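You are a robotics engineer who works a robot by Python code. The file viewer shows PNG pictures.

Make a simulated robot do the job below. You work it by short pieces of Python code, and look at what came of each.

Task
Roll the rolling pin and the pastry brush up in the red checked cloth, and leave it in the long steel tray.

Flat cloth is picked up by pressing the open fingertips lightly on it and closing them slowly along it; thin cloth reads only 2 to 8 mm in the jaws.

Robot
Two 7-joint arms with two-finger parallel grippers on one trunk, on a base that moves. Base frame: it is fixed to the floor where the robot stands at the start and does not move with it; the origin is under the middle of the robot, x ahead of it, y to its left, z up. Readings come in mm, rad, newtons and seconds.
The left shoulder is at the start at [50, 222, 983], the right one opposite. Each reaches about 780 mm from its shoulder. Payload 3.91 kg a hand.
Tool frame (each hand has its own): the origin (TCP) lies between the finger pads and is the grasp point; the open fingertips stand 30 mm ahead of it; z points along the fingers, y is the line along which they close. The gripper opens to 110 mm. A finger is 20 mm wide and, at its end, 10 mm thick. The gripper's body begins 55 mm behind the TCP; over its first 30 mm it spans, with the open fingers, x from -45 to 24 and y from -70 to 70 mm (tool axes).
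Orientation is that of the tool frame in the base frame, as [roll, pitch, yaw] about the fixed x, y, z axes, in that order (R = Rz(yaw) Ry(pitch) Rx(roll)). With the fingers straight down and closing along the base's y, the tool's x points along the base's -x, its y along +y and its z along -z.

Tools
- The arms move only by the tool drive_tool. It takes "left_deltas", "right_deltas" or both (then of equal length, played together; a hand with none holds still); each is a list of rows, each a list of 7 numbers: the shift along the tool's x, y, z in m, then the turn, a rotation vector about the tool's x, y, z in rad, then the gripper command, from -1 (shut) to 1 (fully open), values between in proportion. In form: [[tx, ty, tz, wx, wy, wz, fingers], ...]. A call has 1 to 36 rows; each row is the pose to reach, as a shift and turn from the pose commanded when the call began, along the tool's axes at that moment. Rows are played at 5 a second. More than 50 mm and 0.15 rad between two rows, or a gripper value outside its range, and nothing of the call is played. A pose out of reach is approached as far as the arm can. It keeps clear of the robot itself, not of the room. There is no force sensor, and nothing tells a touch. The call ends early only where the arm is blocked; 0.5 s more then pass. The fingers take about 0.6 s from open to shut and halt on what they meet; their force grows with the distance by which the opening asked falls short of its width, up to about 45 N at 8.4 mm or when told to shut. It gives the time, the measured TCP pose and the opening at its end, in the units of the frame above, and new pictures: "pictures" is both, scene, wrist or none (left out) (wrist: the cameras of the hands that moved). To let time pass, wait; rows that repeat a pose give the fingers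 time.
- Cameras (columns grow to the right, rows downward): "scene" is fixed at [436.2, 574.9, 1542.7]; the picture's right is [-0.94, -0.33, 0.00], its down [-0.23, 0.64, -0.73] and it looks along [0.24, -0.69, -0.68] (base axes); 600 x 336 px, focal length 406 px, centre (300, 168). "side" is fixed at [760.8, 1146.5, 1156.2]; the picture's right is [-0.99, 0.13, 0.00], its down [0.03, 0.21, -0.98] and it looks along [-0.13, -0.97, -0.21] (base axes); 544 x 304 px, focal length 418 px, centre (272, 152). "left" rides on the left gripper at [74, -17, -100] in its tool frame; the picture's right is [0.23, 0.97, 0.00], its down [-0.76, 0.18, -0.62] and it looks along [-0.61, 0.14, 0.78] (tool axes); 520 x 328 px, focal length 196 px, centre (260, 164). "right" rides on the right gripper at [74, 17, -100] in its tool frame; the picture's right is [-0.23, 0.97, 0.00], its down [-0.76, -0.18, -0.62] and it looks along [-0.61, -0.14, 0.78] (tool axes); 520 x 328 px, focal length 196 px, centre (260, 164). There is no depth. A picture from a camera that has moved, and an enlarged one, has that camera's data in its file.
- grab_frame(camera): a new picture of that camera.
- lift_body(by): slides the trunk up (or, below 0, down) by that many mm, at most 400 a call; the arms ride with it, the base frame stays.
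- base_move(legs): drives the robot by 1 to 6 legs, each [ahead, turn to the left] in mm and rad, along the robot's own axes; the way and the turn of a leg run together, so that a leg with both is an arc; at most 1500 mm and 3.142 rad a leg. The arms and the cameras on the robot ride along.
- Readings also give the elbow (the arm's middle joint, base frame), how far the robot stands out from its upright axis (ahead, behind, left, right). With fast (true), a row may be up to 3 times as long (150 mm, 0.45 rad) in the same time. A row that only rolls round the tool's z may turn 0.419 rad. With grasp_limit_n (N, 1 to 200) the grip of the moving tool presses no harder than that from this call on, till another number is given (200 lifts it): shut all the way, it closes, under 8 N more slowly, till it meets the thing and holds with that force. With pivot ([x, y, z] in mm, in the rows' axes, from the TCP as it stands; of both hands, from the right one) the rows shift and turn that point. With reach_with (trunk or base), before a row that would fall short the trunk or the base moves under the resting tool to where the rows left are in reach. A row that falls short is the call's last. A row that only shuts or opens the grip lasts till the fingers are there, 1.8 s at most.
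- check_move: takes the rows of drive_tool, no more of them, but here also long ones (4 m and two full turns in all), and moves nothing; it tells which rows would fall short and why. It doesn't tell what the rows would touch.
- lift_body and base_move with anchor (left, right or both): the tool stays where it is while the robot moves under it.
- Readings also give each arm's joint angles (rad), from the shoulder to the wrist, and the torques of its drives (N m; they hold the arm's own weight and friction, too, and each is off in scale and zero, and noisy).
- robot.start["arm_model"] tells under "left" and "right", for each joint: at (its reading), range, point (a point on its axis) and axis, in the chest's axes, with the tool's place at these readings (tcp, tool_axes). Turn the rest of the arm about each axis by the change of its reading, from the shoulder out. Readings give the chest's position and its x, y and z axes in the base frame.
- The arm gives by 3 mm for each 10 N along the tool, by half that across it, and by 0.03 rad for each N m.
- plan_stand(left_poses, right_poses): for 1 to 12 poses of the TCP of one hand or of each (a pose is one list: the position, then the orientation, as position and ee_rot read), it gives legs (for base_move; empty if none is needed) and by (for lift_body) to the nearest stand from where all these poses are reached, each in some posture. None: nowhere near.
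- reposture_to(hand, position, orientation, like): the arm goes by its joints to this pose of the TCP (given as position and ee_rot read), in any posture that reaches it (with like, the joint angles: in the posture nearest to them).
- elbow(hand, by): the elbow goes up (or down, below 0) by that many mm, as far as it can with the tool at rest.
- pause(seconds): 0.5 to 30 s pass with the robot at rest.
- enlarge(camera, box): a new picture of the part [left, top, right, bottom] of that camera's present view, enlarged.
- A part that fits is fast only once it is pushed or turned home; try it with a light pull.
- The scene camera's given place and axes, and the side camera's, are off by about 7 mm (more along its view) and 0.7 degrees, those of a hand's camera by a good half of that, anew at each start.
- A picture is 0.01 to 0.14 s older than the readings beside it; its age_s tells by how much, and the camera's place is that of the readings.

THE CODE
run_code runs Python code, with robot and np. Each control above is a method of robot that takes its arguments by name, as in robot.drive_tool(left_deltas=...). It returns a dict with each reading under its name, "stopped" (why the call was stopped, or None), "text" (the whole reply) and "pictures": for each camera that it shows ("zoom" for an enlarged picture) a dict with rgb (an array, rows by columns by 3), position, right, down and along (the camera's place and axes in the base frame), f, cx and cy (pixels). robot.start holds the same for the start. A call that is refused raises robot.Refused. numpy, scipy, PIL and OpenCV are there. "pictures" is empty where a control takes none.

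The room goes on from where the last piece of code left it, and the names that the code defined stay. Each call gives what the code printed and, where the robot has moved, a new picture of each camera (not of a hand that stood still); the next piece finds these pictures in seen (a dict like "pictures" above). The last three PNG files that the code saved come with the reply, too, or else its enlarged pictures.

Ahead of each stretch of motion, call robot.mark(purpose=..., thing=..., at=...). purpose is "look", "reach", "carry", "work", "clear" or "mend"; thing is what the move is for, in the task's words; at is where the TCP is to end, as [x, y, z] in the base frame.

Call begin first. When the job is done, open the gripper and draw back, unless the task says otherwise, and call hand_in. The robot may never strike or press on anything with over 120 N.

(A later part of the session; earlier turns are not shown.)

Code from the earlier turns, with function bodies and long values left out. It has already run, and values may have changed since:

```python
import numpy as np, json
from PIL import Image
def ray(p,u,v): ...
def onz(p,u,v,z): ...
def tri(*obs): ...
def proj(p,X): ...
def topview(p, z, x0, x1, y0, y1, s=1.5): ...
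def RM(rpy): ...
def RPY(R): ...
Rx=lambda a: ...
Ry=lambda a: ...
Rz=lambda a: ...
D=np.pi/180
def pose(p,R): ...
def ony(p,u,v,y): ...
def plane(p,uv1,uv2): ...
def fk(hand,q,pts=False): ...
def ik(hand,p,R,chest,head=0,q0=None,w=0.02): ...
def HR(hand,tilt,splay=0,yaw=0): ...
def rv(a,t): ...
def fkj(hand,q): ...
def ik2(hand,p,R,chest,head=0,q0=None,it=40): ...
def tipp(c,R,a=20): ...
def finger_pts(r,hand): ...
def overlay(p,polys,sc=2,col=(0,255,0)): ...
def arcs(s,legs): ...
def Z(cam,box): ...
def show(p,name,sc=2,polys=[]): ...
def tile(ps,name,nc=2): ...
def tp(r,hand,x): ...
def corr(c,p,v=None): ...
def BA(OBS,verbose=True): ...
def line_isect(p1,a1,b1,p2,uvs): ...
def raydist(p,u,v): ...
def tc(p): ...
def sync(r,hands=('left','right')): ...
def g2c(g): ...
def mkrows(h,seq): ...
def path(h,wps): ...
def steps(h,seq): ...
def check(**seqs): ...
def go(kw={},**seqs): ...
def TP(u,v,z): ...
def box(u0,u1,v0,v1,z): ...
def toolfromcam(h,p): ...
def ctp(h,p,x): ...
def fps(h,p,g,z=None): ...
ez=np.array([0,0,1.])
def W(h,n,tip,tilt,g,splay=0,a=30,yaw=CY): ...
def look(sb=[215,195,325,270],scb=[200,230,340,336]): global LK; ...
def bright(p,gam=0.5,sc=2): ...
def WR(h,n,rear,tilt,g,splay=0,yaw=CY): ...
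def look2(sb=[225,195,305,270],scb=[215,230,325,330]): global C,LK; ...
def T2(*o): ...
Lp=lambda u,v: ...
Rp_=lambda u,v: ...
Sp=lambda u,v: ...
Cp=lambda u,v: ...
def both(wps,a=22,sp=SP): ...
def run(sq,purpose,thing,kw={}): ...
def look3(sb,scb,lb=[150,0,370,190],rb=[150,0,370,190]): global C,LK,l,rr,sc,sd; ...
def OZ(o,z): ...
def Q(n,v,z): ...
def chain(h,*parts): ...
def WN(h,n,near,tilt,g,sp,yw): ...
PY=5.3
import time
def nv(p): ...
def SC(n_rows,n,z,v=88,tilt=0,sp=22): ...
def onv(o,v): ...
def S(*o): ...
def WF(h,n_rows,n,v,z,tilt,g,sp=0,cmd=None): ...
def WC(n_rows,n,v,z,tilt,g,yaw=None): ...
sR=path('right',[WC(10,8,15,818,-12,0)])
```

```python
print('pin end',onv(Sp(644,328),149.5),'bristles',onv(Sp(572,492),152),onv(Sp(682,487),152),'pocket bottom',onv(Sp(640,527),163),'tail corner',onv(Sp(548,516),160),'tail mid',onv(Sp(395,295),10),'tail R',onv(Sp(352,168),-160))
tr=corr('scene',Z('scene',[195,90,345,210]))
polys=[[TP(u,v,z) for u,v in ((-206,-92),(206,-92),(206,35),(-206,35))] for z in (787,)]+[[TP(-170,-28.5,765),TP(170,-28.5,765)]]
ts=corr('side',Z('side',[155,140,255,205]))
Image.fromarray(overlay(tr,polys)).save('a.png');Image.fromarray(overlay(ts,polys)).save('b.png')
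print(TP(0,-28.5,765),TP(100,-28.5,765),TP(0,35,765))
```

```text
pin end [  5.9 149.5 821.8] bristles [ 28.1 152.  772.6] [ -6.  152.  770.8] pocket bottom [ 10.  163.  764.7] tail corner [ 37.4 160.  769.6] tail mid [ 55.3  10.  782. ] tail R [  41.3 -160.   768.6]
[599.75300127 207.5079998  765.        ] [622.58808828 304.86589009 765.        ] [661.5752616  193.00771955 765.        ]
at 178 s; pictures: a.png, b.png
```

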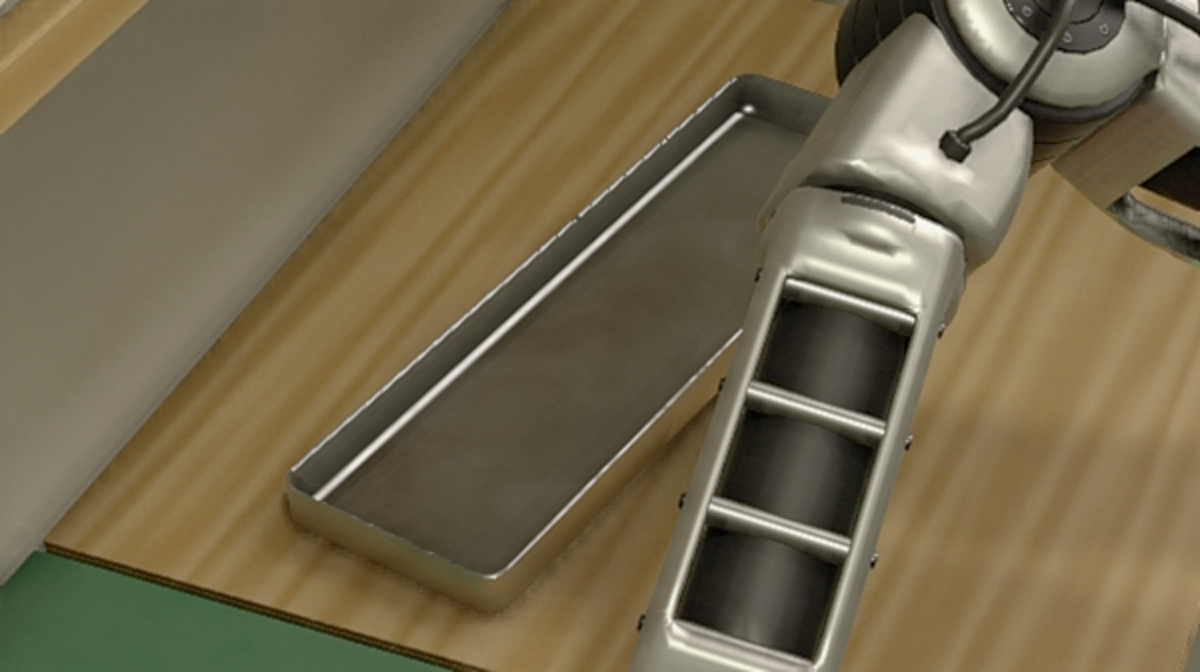

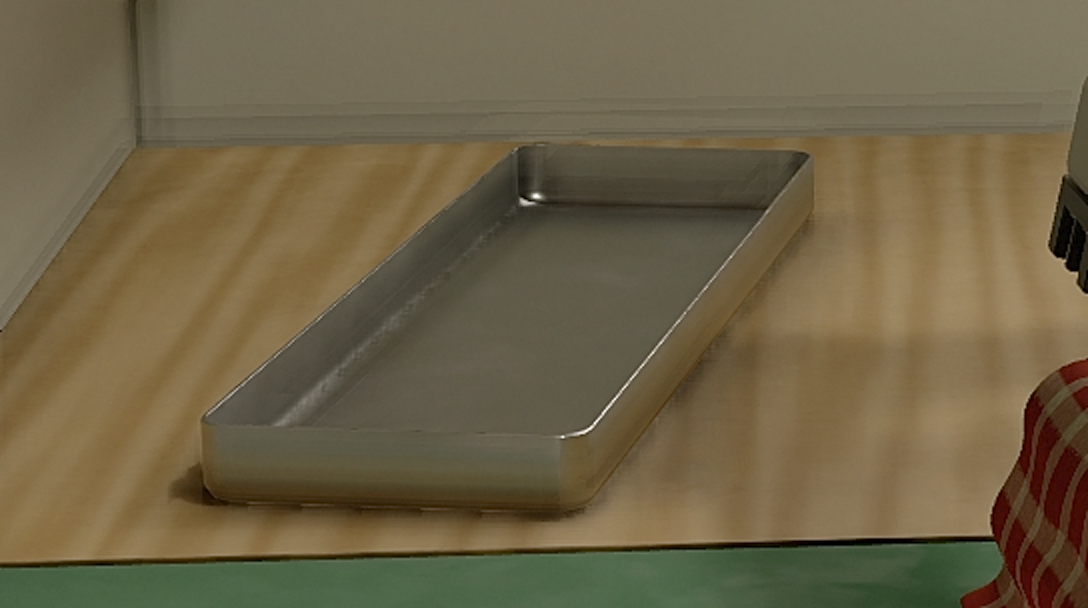

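```python
TC=np.array([812.9,-286,0]);TY=-13.5
TU=np.array([-np.sin(TY*D),np.cos(TY*D),0]);TW=np.array([np.cos(TY*D),np.sin(TY*D),0])
def TQ(w,u,z): return TC+TW*w+TU*u+ez*z
def wu(p): p=np.array(p);return np.round([(p-TC)@TW,(p-TC)@TU,p[2]],1)
polys=[[TQ(w,u,787) for w,u in ((-63.5,-206),(-63.5,206),(63.5,206),(63.5,-206))]]
Image.fromarray(overlay(tr,polys)).save('d.png')
def WT(n_rows,w,u,z,tilt,g=0): return W('right',n_rows,TQ(w,u,z),tilt,g,0,yaw=TY)
sR=path('right',[W('right',5,(645,185,858),-12,0,0,yaw=4),W('right',6,(700,20,874),-13,0,0,yaw=-3),W('right',6,(768,-170,872),-15,0,0,yaw=-11),WT(7,-25,16,852,-15)])
r=run({'right':sR},'carry','roll of red checked cloth',dict(pictures='none'))
time.sleep(1.2)
look3([160,130,260,205],[190,85,345,215],[130,0,390,190],[110,0,410,200])
print(r['right_elbow'] if 'right_elbow' in r else [k for k in r if 'elbow' in k])
```

```text
[(24, np.float64(37.9), np.float64(0.029))] every row is in reach
right at [ 785.9 -262.5  880.3] err [0.4 0.6 0.7] rot err [ 0.001  0.003 -0.001] gap 32.8 q [2.199, 1.08, -2.142, 1.665, -1.484, 1.368, -0.724] tq [8.3, -5.73, 4.86, -0.42, -0.23, -0.09, 0.02]
t 183.3 chest [265.4, 64.7, 982.9] stopped None
[489.5, -394.4, 1066.8]
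at 184 s; pictures: scene, right, side, a.png, b.png, c.png
```

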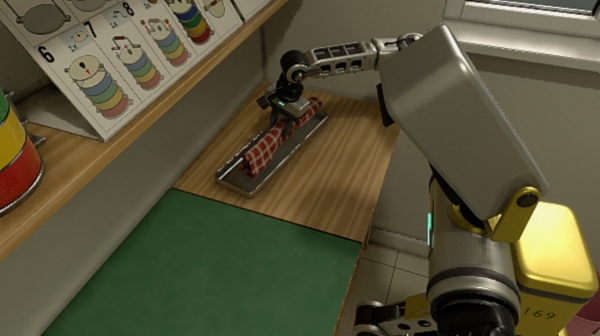

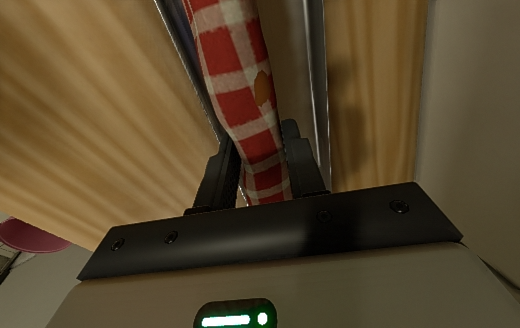

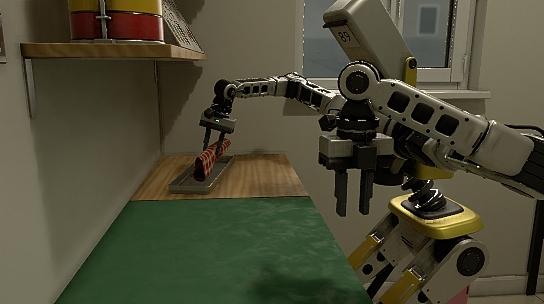

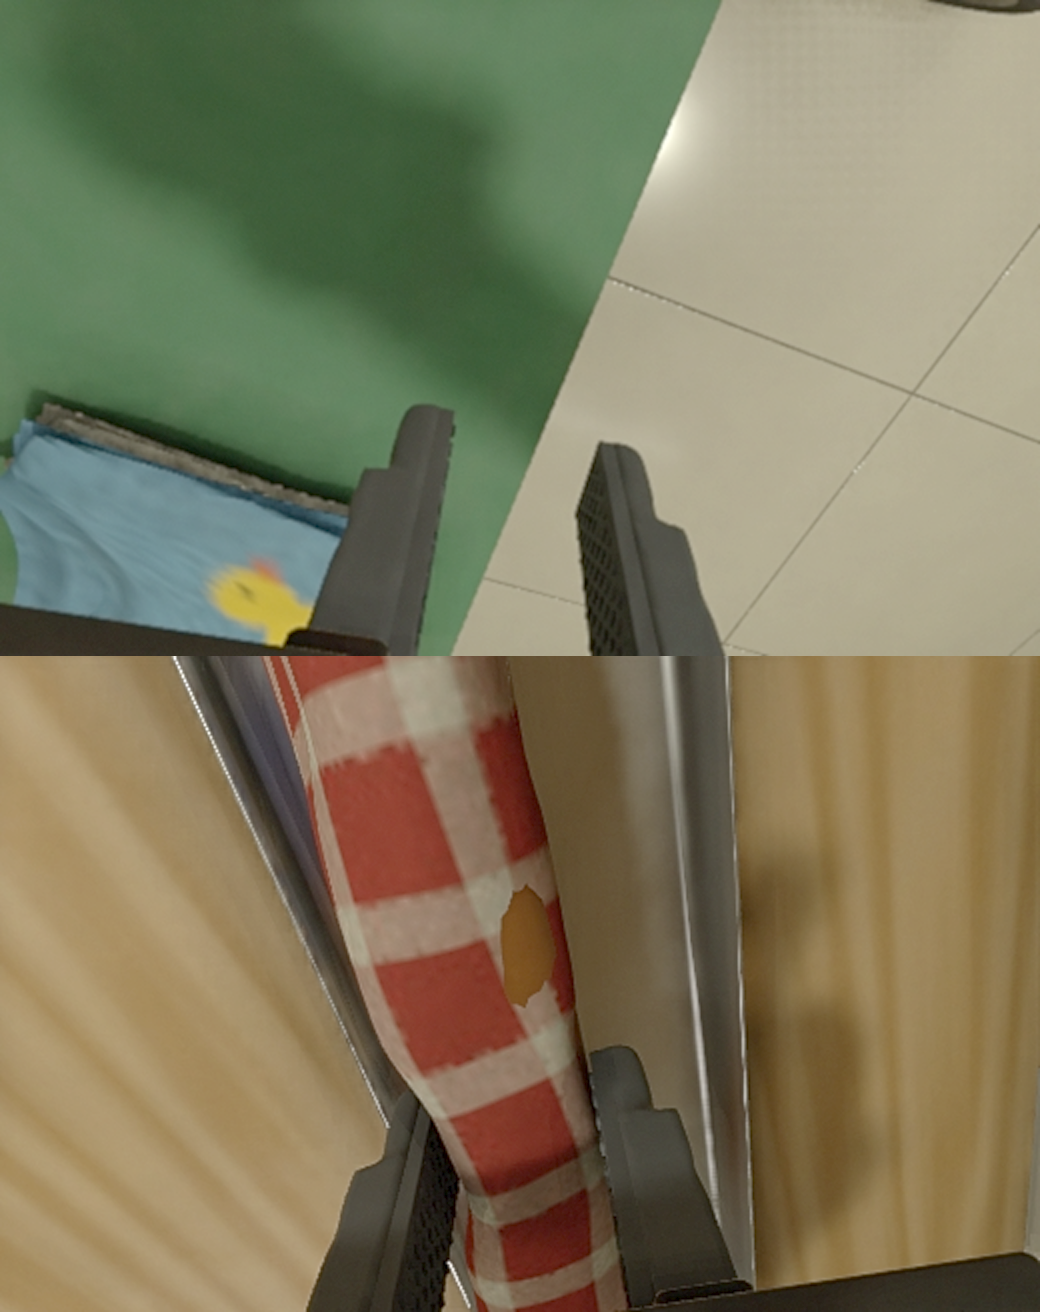

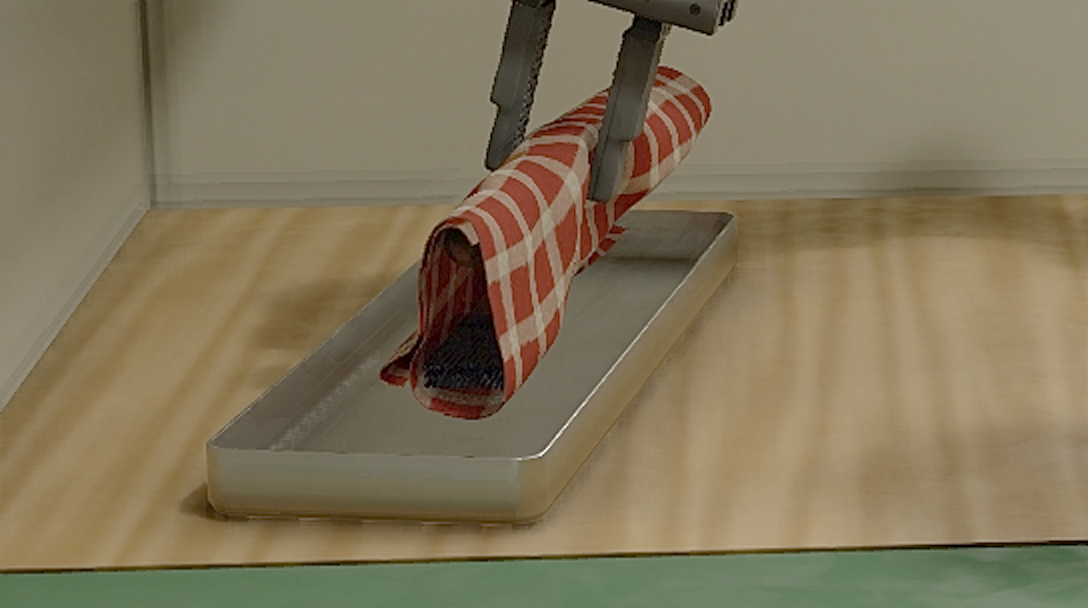

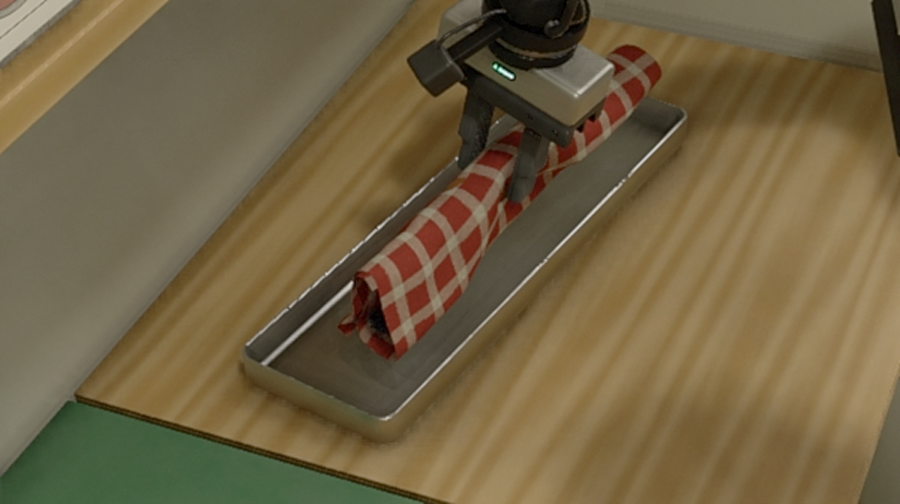

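```python
def SW(*o): p=T2(*o);return wu(p[0]),p[1]
def onu(o,u):
    p,a,b,k,off=o;oo,d=ray(p,a/k,(b-off)/k);t=(u-(oo-TC)@TU)/(d@TU);return wu(oo+t*d)
print('tail corner',SW(Sp(381,378),Cp(340,329)),'pocket near-bottom',SW(Sp(497,410),Cp(392,357)),'top',SW(Sp(445,220),Cp(360,273)))
print('pin end',onu(Sp(456,245),150),'bristles',onu(Sp(428,380),153),onu(Sp(503,380),153),'pocket bottom',onu(Sp(465,418),165),'R top',onu(Sp(668,68),-165),'R near',onu(Sp(711,100),-165),'tail R',onu(Sp(627,230),-165))
print('tray rim corners',[wu(OZ(o,787)) for o in (Sp(208,442),Sp(540,458),Sp(737,213),Cp(244,349),Cp(385,420),Cp(686,112))])
a=Z('side',[186,148,212,186]);b=Z('side',[200,134,236,176]);c=Z('scene',[232,140,282,180])
Image.fromarray(bright(a,0.4)).save('a.png');Image.fromarray(bright(b,0.5)).save('b.png');Image.fromarray(bright(c,0.55,1.5)).save('c.png')
```

```text
tail corner (array([  3.8, 163.3, 805.3]), [0.9, 0.9]) pocket near-bottom (array([-37.8, 158. , 793.7]), [1.4, 1.4]) top (array([-23.6, 165.7, 868.9]), [0.3, 0.3])
pin end [-22.8 150.  855.7] bristles [-10.7 153.  802.6] [-40.3 153.  803.6] pocket bottom [-28.3 165.  791.5] R top [ -36.7 -165.   868.1] R near [ -57.  -165.   853.2] tail R [ -15.1 -165.   789.1]
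tray rim corners [array([ 63.3, 192.9, 787. ]), array([-66.1, 198.7, 787. ]), array([ -58.2, -216.5,  787. ]), array([ 59.8, 200.5, 787. ]), array([-64.3, 202.7, 787. ]), array([ -56. , -211.8,  787. ])]
at 184 s; pictures: a.png, b.png, c.png
```

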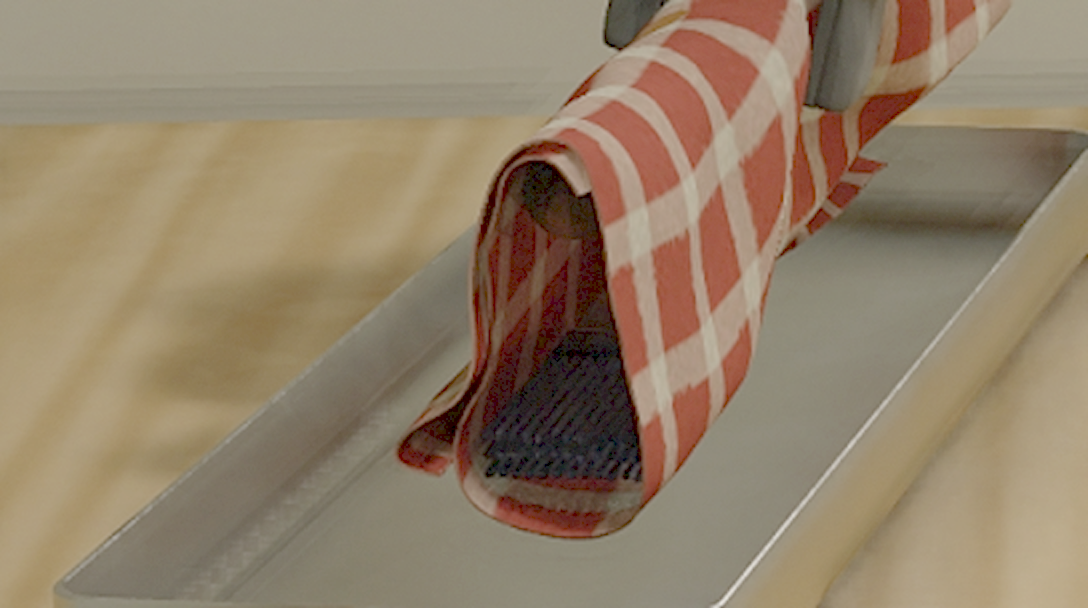

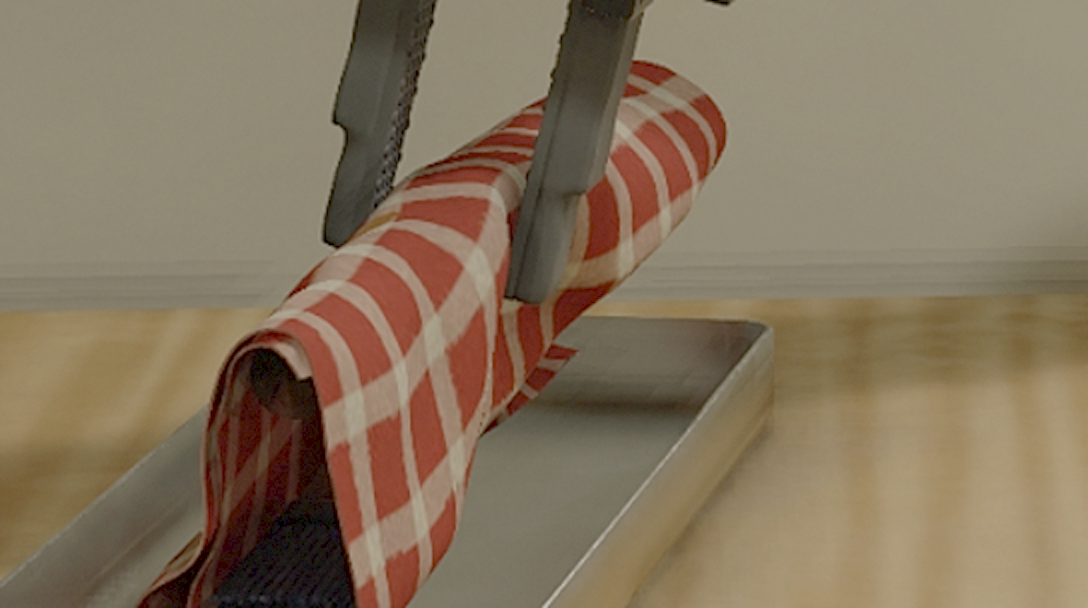

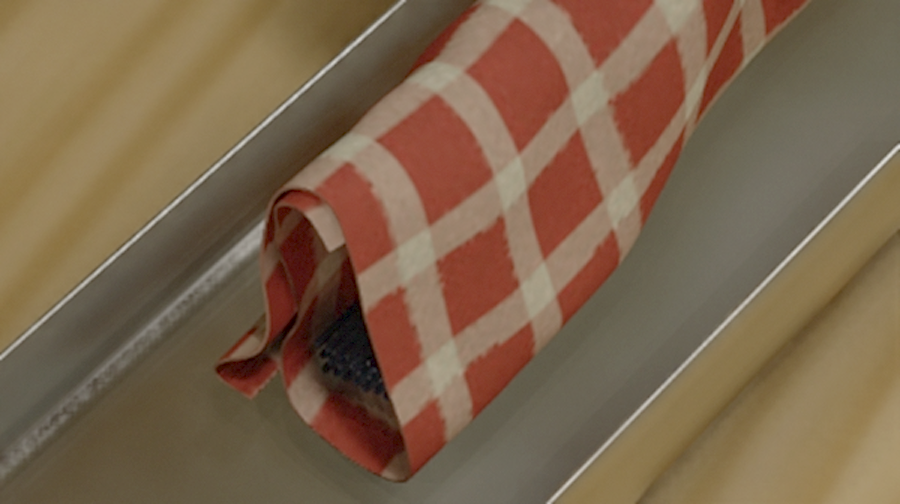

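```python
def WT(n_rows,w,u,z,tilt,g=0,sp=0,yaw=-12): return W('right',n_rows,TQ(w,u,z),tilt,g,sp,yaw=yaw)
sR=path('right',[WT(4,-42,12,858,-13,0,7),WT(6,8,10,811,-10,0,7.5),WT(4,30,10,804,-8,0,7.5)])
r=run({'right':sR},'carry','roll of red checked cloth',dict(pictures='none'))
time.sleep(0.8)
look3([165,140,240,200],[205,95,335,205],[130,0,390,190],[110,0,410,200])
```

```text
[(14, np.float64(15.7), np.float64(0.046))] every row is in reach
right at [ 840.3 -285.9  833.2] err [0.1 0.6 1.1] rot err [0.001 0.002 0.002] gap 32.8 q [1.991, 0.946, -2.133, 1.234, -1.22, 1.271, -1.093] tq [9.84, -4.29, 4.16, -0.57, 0.0, 0.02, 0.06]
t 187.2 chest [264.4, 64.9, 980.4] stopped None
at 187 s; pictures: scene, right, side, a.png, b.png, c.png
```

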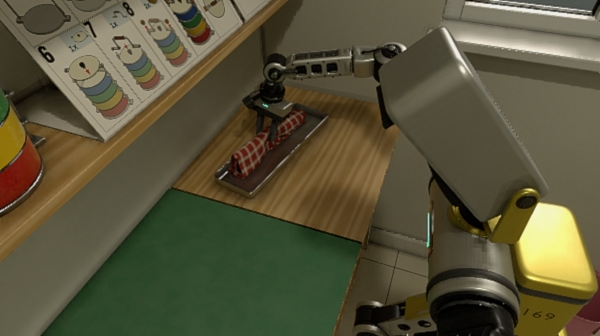

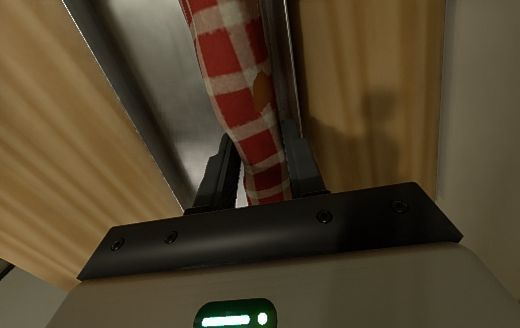

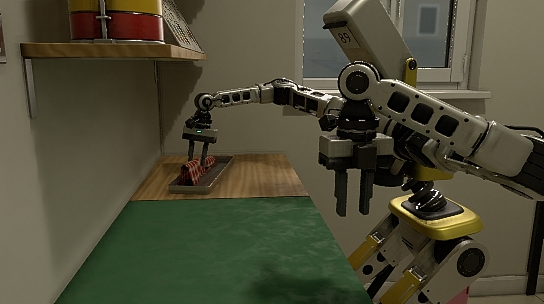

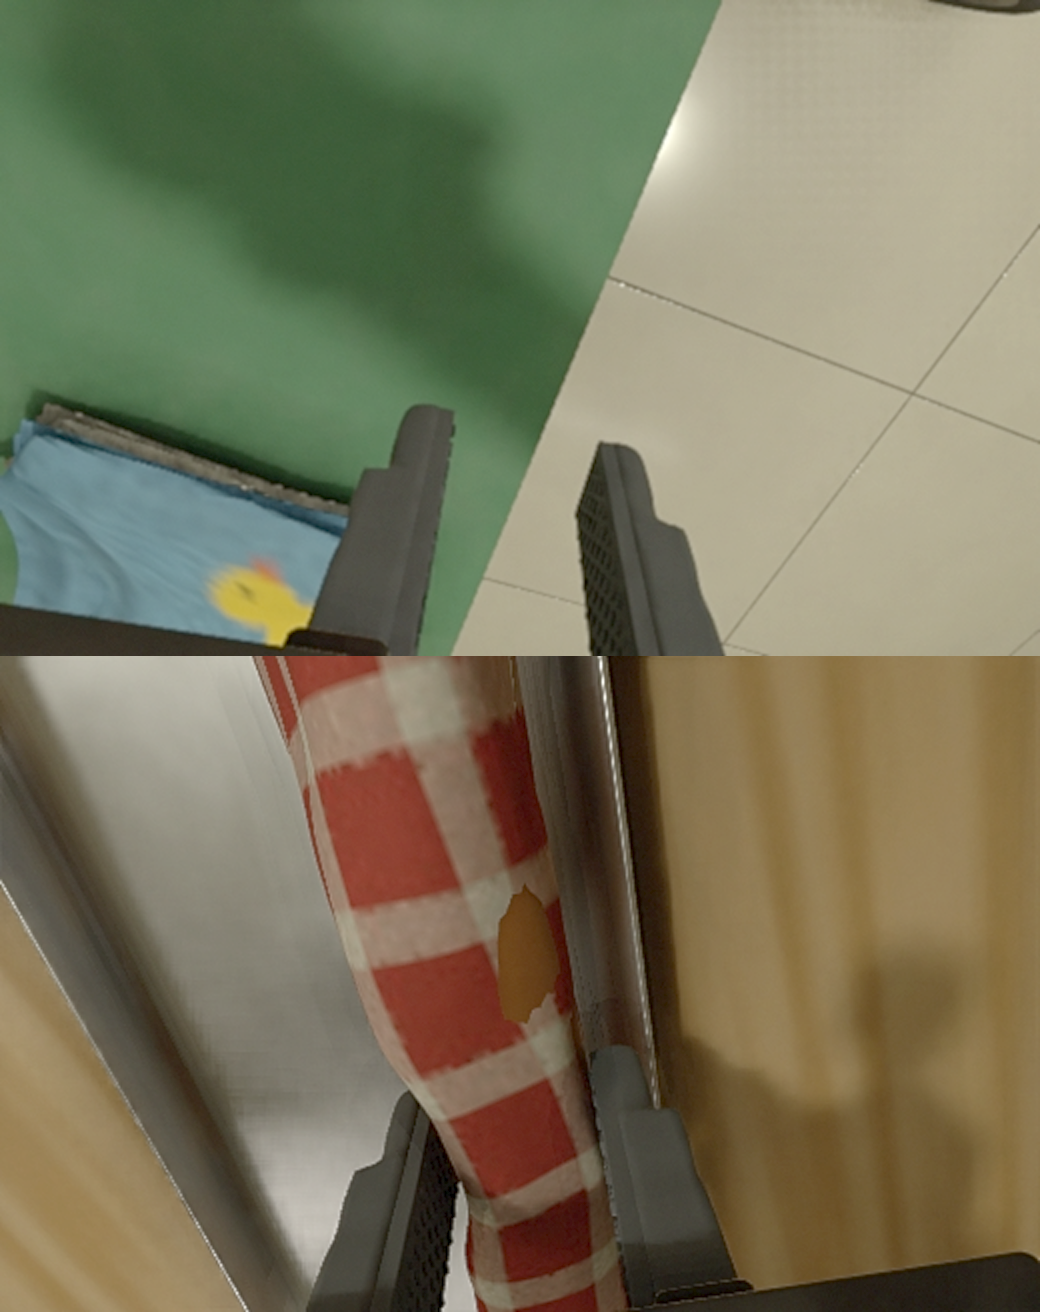

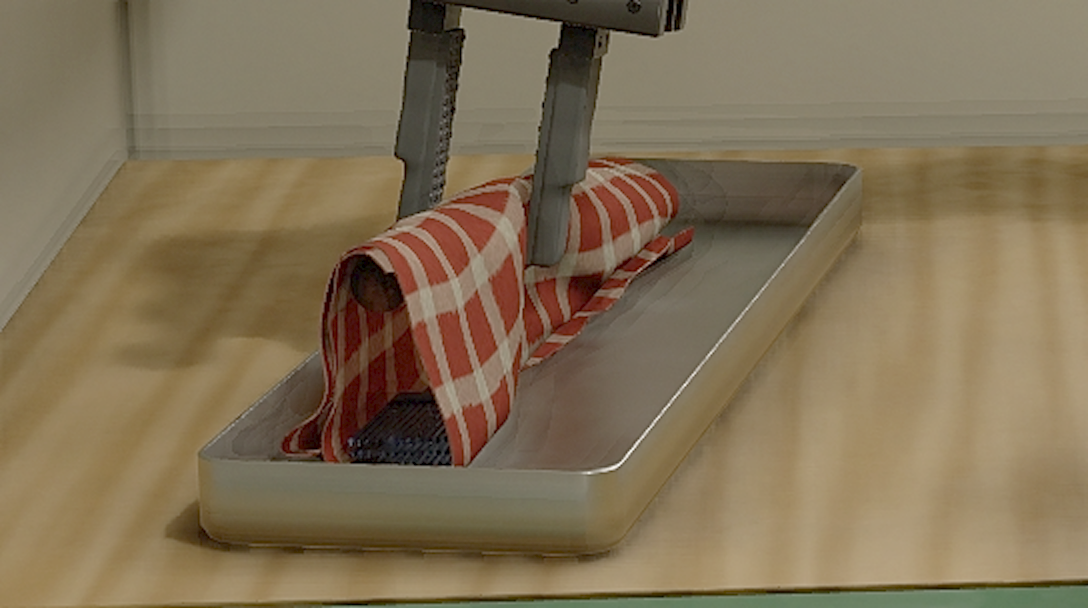

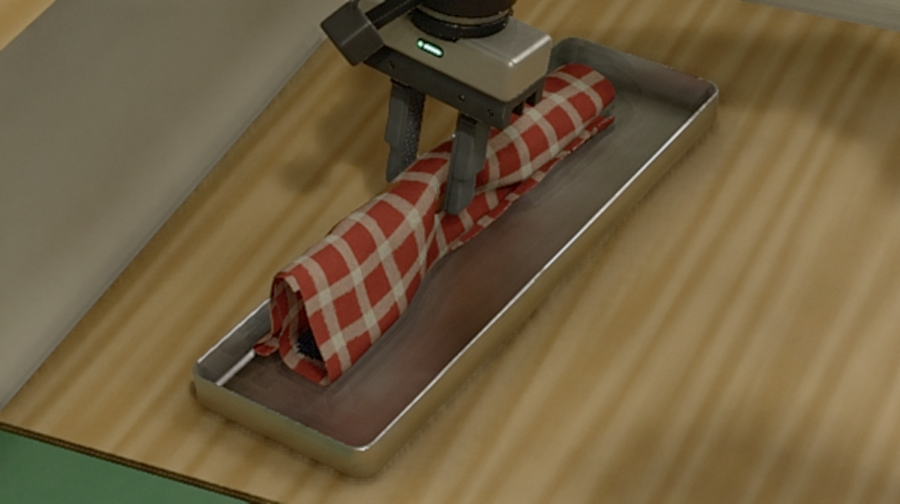

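```python
print('pin end',onu(Sp(376,285),145),'bristles',onu(Sp(348,452),148),'tail edge',[wu(OZ(Cp(*uv),767)) for uv in ((613,122),(540,178),(490,222),(452,249))],'head pocket',wu(OZ(Cp(325,382),768)),wu(OZ(Cp(283,358),770)))
sR=path('right',[WT(4,10,10,798,-11,0,4.5,-10.3),WT(5,1,10,785,-15,0,1,-9)])
r=run({'right':sR},'carry','roll of red checked cloth',dict(pictures='none'))
time.sleep(0.8)
look3([165,140,240,200],[205,95,335,205],[130,0,390,190],[110,0,410,200])
```

```text
pin end [ 22.1 145.  827.8] bristles [ 32.4 148.  774.5] tail edge [array([  -2.1, -160.9,  767. ]), array([  5.2, -80. , 767. ]), array([  6.6, -23. , 767. ]), array([ 11.4,  13. , 767. ])] head pocket [  1.8 155.3 768. ] [ 34.6 153.8 770. ]
[(9, np.float64(7.5), np.float64(0.025))] every row is in reach
right at [ 809.  -274.3  812.1] err [-0.2  1.8 -0.5] rot err [ 0.004  0.003 -0.001] gap 32.8 q [2.007, 1.073, -2.129, 1.564, -1.515, 1.194, -0.867] tq [8.85, -5.58, 4.53, -0.57, -0.11, -0.02, 0.02]
t 189.2 chest [263.9, 65.8, 983.6] stopped None
at 189 s; pictures: scene, right, side, a.png, b.png, c.png
```

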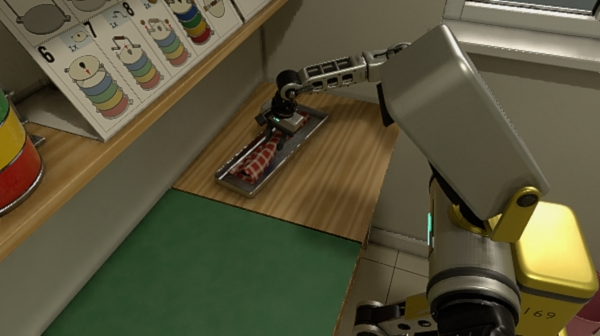

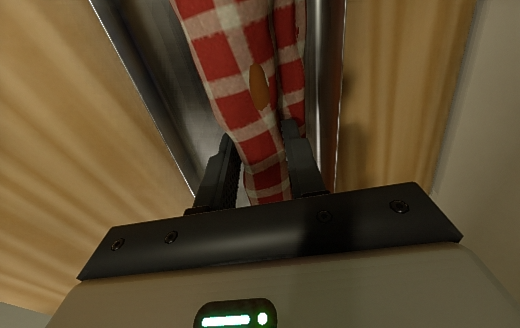

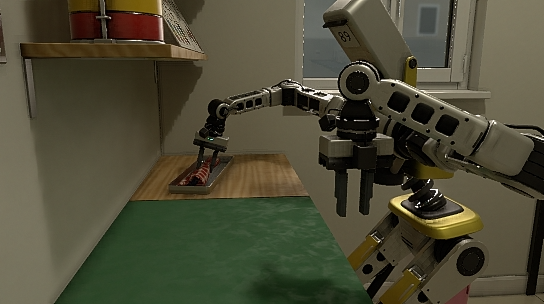

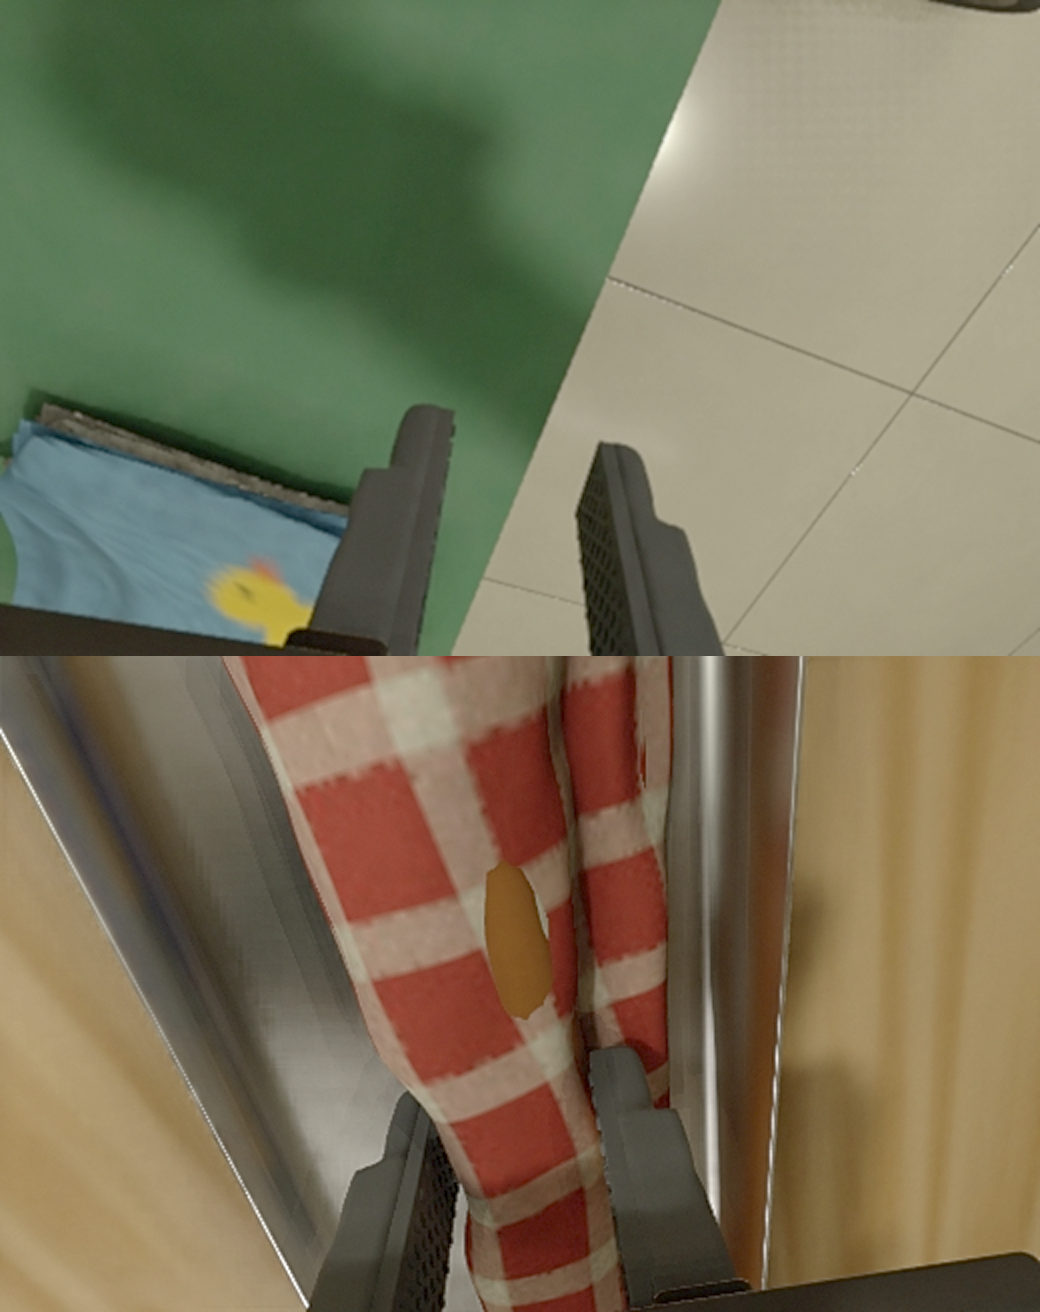

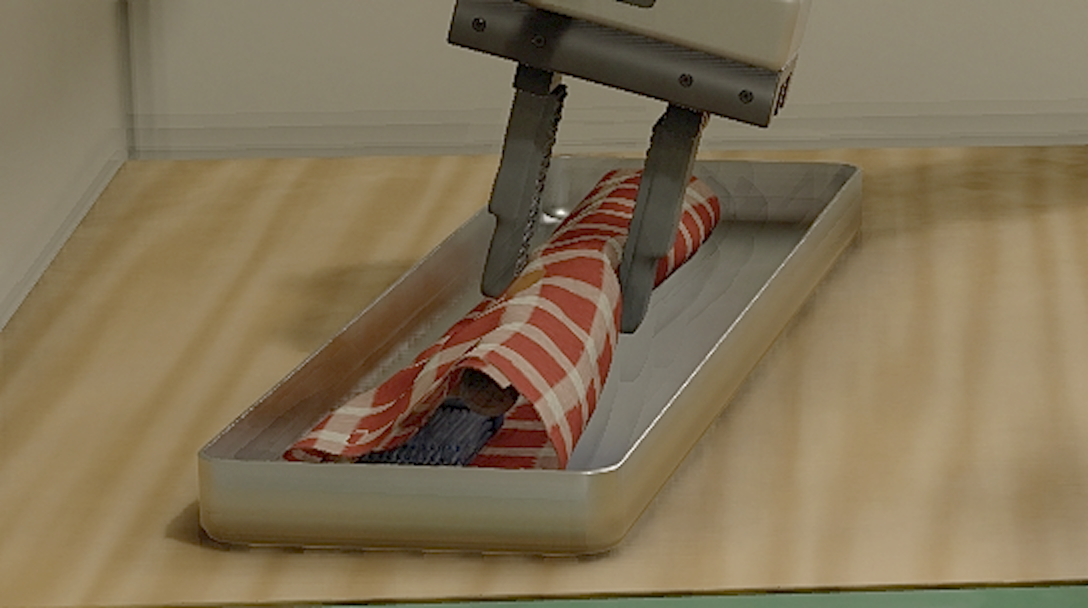

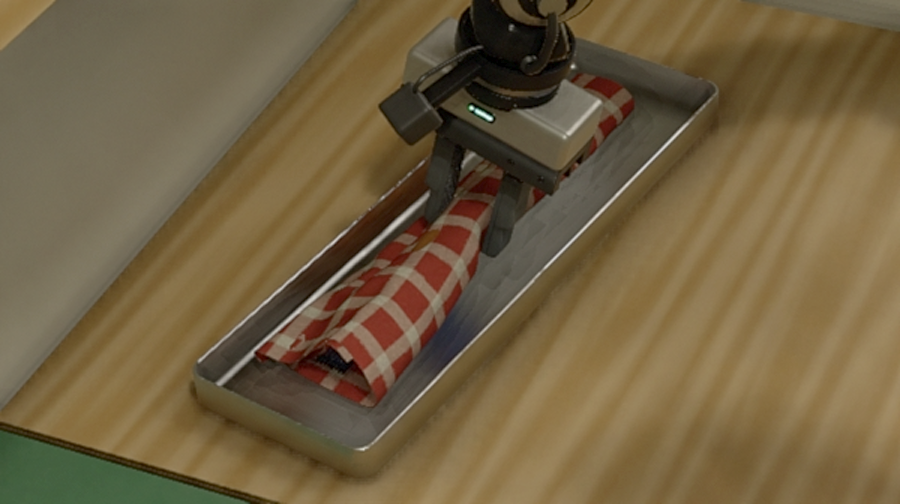

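```python
print('pin end',onu(Sp(489,392),145),'bristle inner end',onu(Sp(463,462),148),'ferrule inner',onu(Sp(503,420),100),'far finger tip',wu(np.mean(finger_pts(r,'right')[1],0)),wu(np.mean(finger_pts(r,'right')[0],0)))
for z in (768,775): print('far outline',[wu(OZ(Rp_(*uv),z))[:2].tolist() for uv in ((672,700),(665,850),(667,1000),(668,1080))])
a=Z('side',[180,162,212,190]);Image.fromarray(bright(a,0.45)).save('a.png')
Image.fromarray(bright(Z('scene',[228,150,278,190]),0.55,1.5)).save('b.png')
```

```text
pin end [-12.6 145.  794.5] bristle inner end [ -4.4 148.  772.5] ferrule inner [ -3.5 100.  772.2] far finger tip [ 21.7  13.3 788.6] [-19.6  10.1 777.6]
far outline [[47.0, 80.2], [44.7, 54.1], [44.2, 20.4], [43.8, -1.7]]
far outline [[43.9, 80.3], [41.6, 55.4], [41.1, 23.2], [40.7, 2.2]]
at 189 s; pictures: a.png, b.png
```

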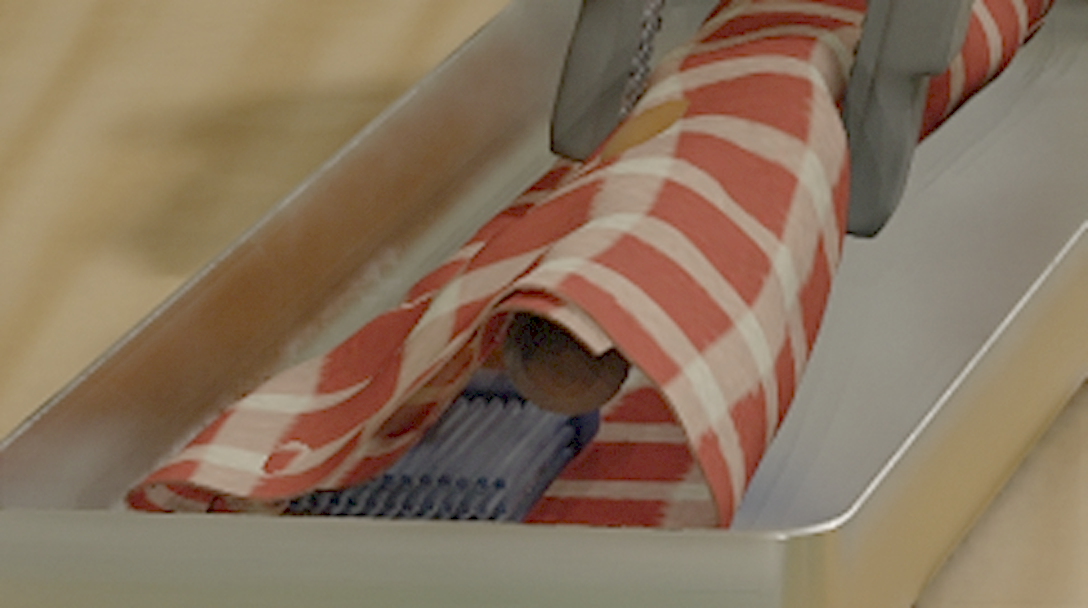

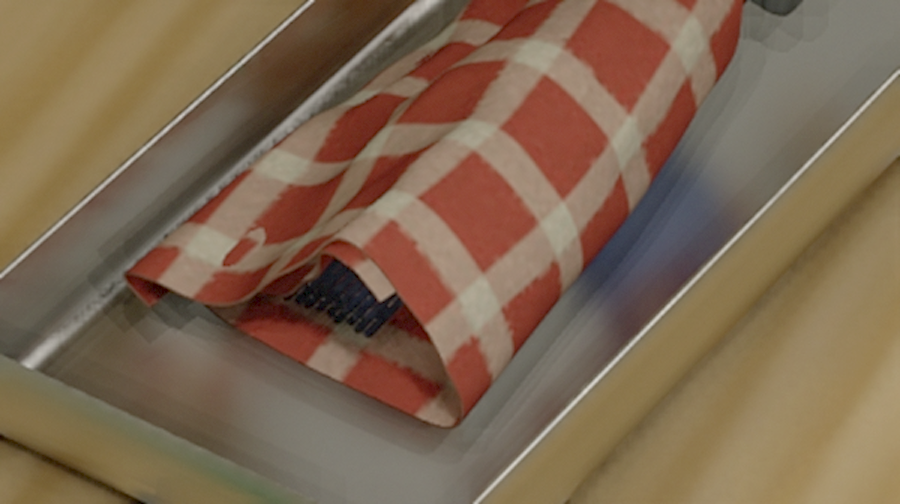

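```python
sR=path('right',[WT(2,-3,10,784,-15,0,0.7,-7.3),WT(3,-4.5,10,778.5,-15,0,-0.6,-6.6)])
r=run({'right':sR},'carry','roll of red checked cloth',dict(pictures='none'))
time.sleep(0.6)
look3([175,155,230,195],[205,95,335,205],[130,0,390,190],[110,0,410,200])
```

```text
[(5, np.float64(2.6), np.float64(0.016))] every row is in reach
right at [ 804.3 -273.5  806.4] err [0.4 0.8 0.3] rot err [0.007 0.    0.002] gap 32.9 q [2.004, 1.082, -2.138, 1.602, -1.548, 1.187, -0.874] tq [7.83, -5.08, 4.42, -0.74, -0.22, -0.06, 0.01]
t 190.5 chest [263.9, 65.8, 983.7] stopped None
at 191 s; pictures: scene, right, side, a.png, b.png, c.png
```

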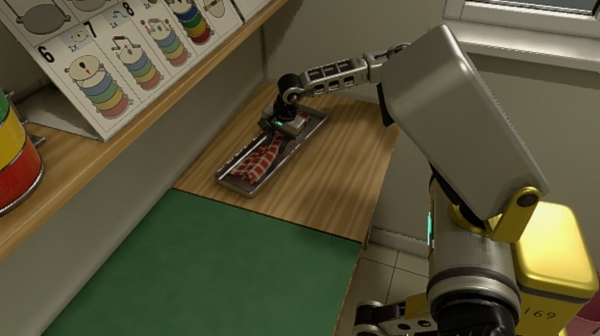

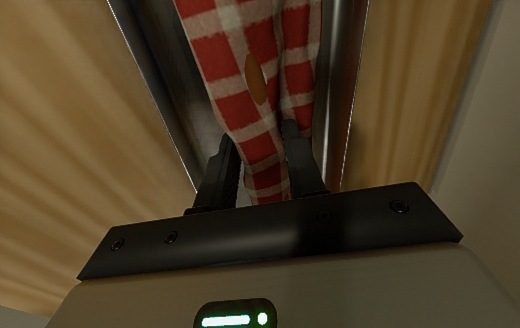

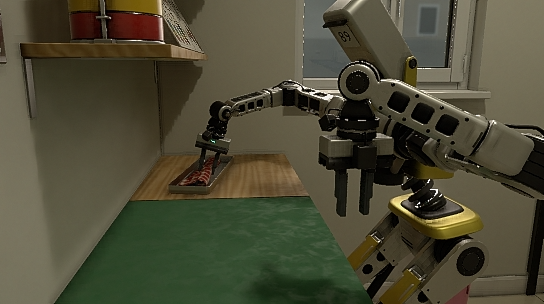

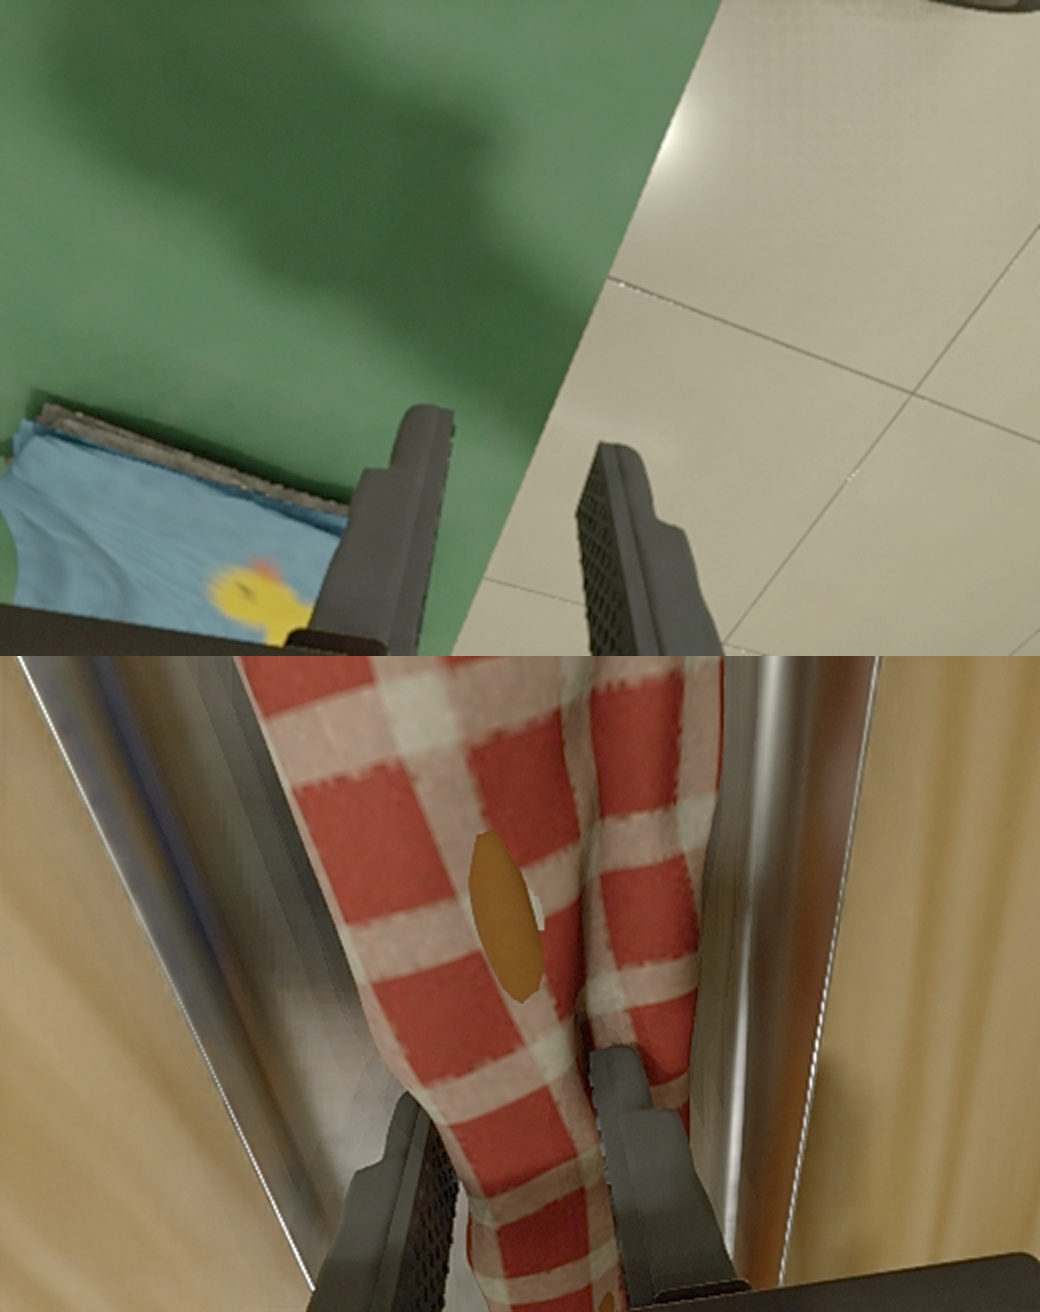

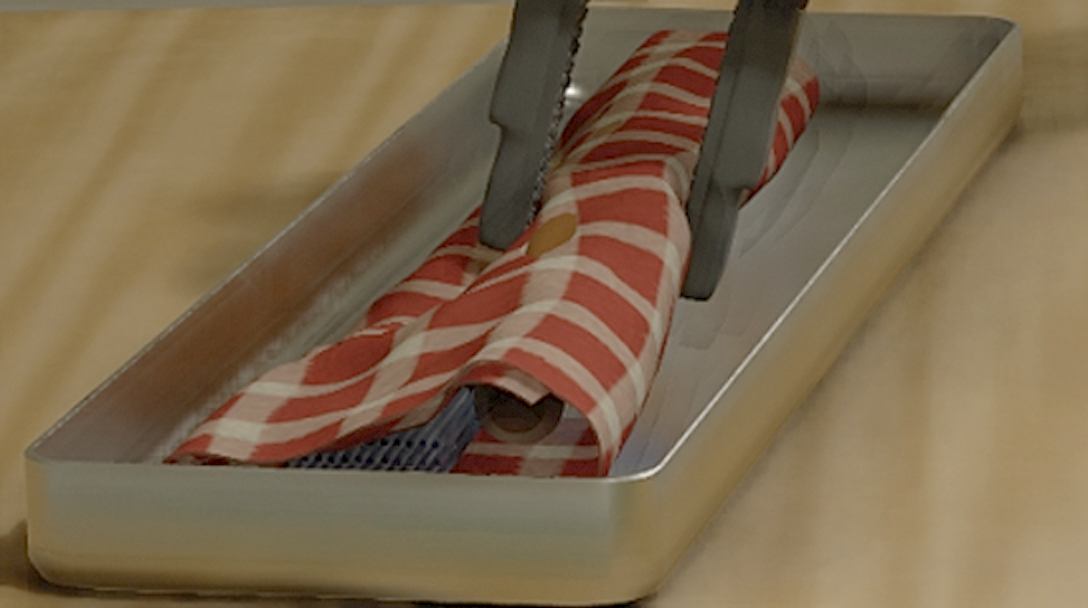

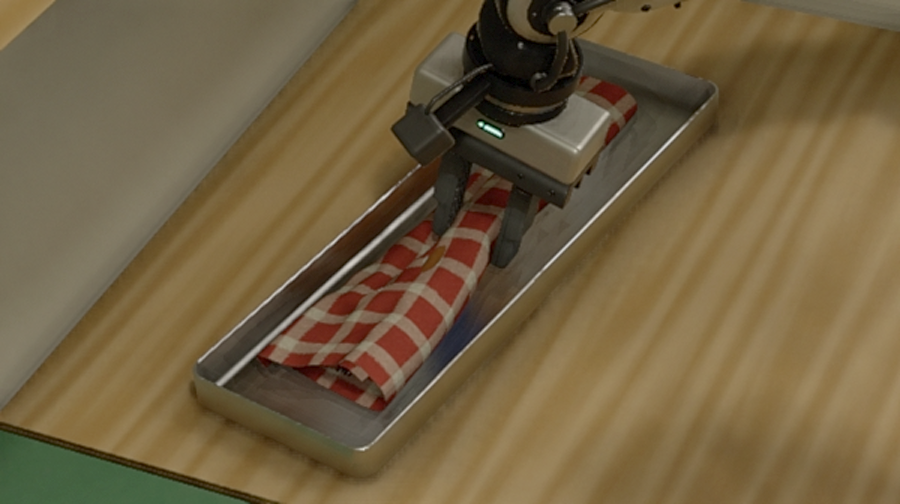

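```python
print('pin end',onu(Sp(518,410),145))
sR=chain('right',('r',[WT(1,-4.5,10,777,-15,0,-0.6,-6.6),WT(1,-4.5,10,777,-15,40,-0.6,-6.6),WT(1,-4.5,10,777.5,-15,46,-0.6,-6.6),WT(1,-4.8,10,778.5,-15,49,-0.6,-6.6)]),('p',[WT(4,-13,10,812,-15,52,0,-7),WT(5,-45,5,875,-17,56,0,-9)]))
r=run({'right':sR},'clear','roll of red checked cloth',dict(pictures='none'))
time.sleep(1.5)
look3([172,150,236,198],[205,95,335,205],[130,0,390,190],[130,0,430,200])
```

```text
pin end [-24.2 145.  784.2]
[(13, np.float64(18.6), np.float64(0.014))] every row is in reach
right at [ 762.1 -269.8  902.2] err [-0.2 -0.2 -0.1] rot err [0.    0.001 0.005] gap 55.8 q [2.211, 1.192, -2.032, 1.772, -1.529, 1.454, -0.789] tq [6.39, -6.98, 4.57, -0.77, -0.12, -0.09, -0.02]
t 193.9 chest [263.9, 65.8, 983.6] stopped None
at 194 s; pictures: scene, right, side, a.png, b.png, c.png
```

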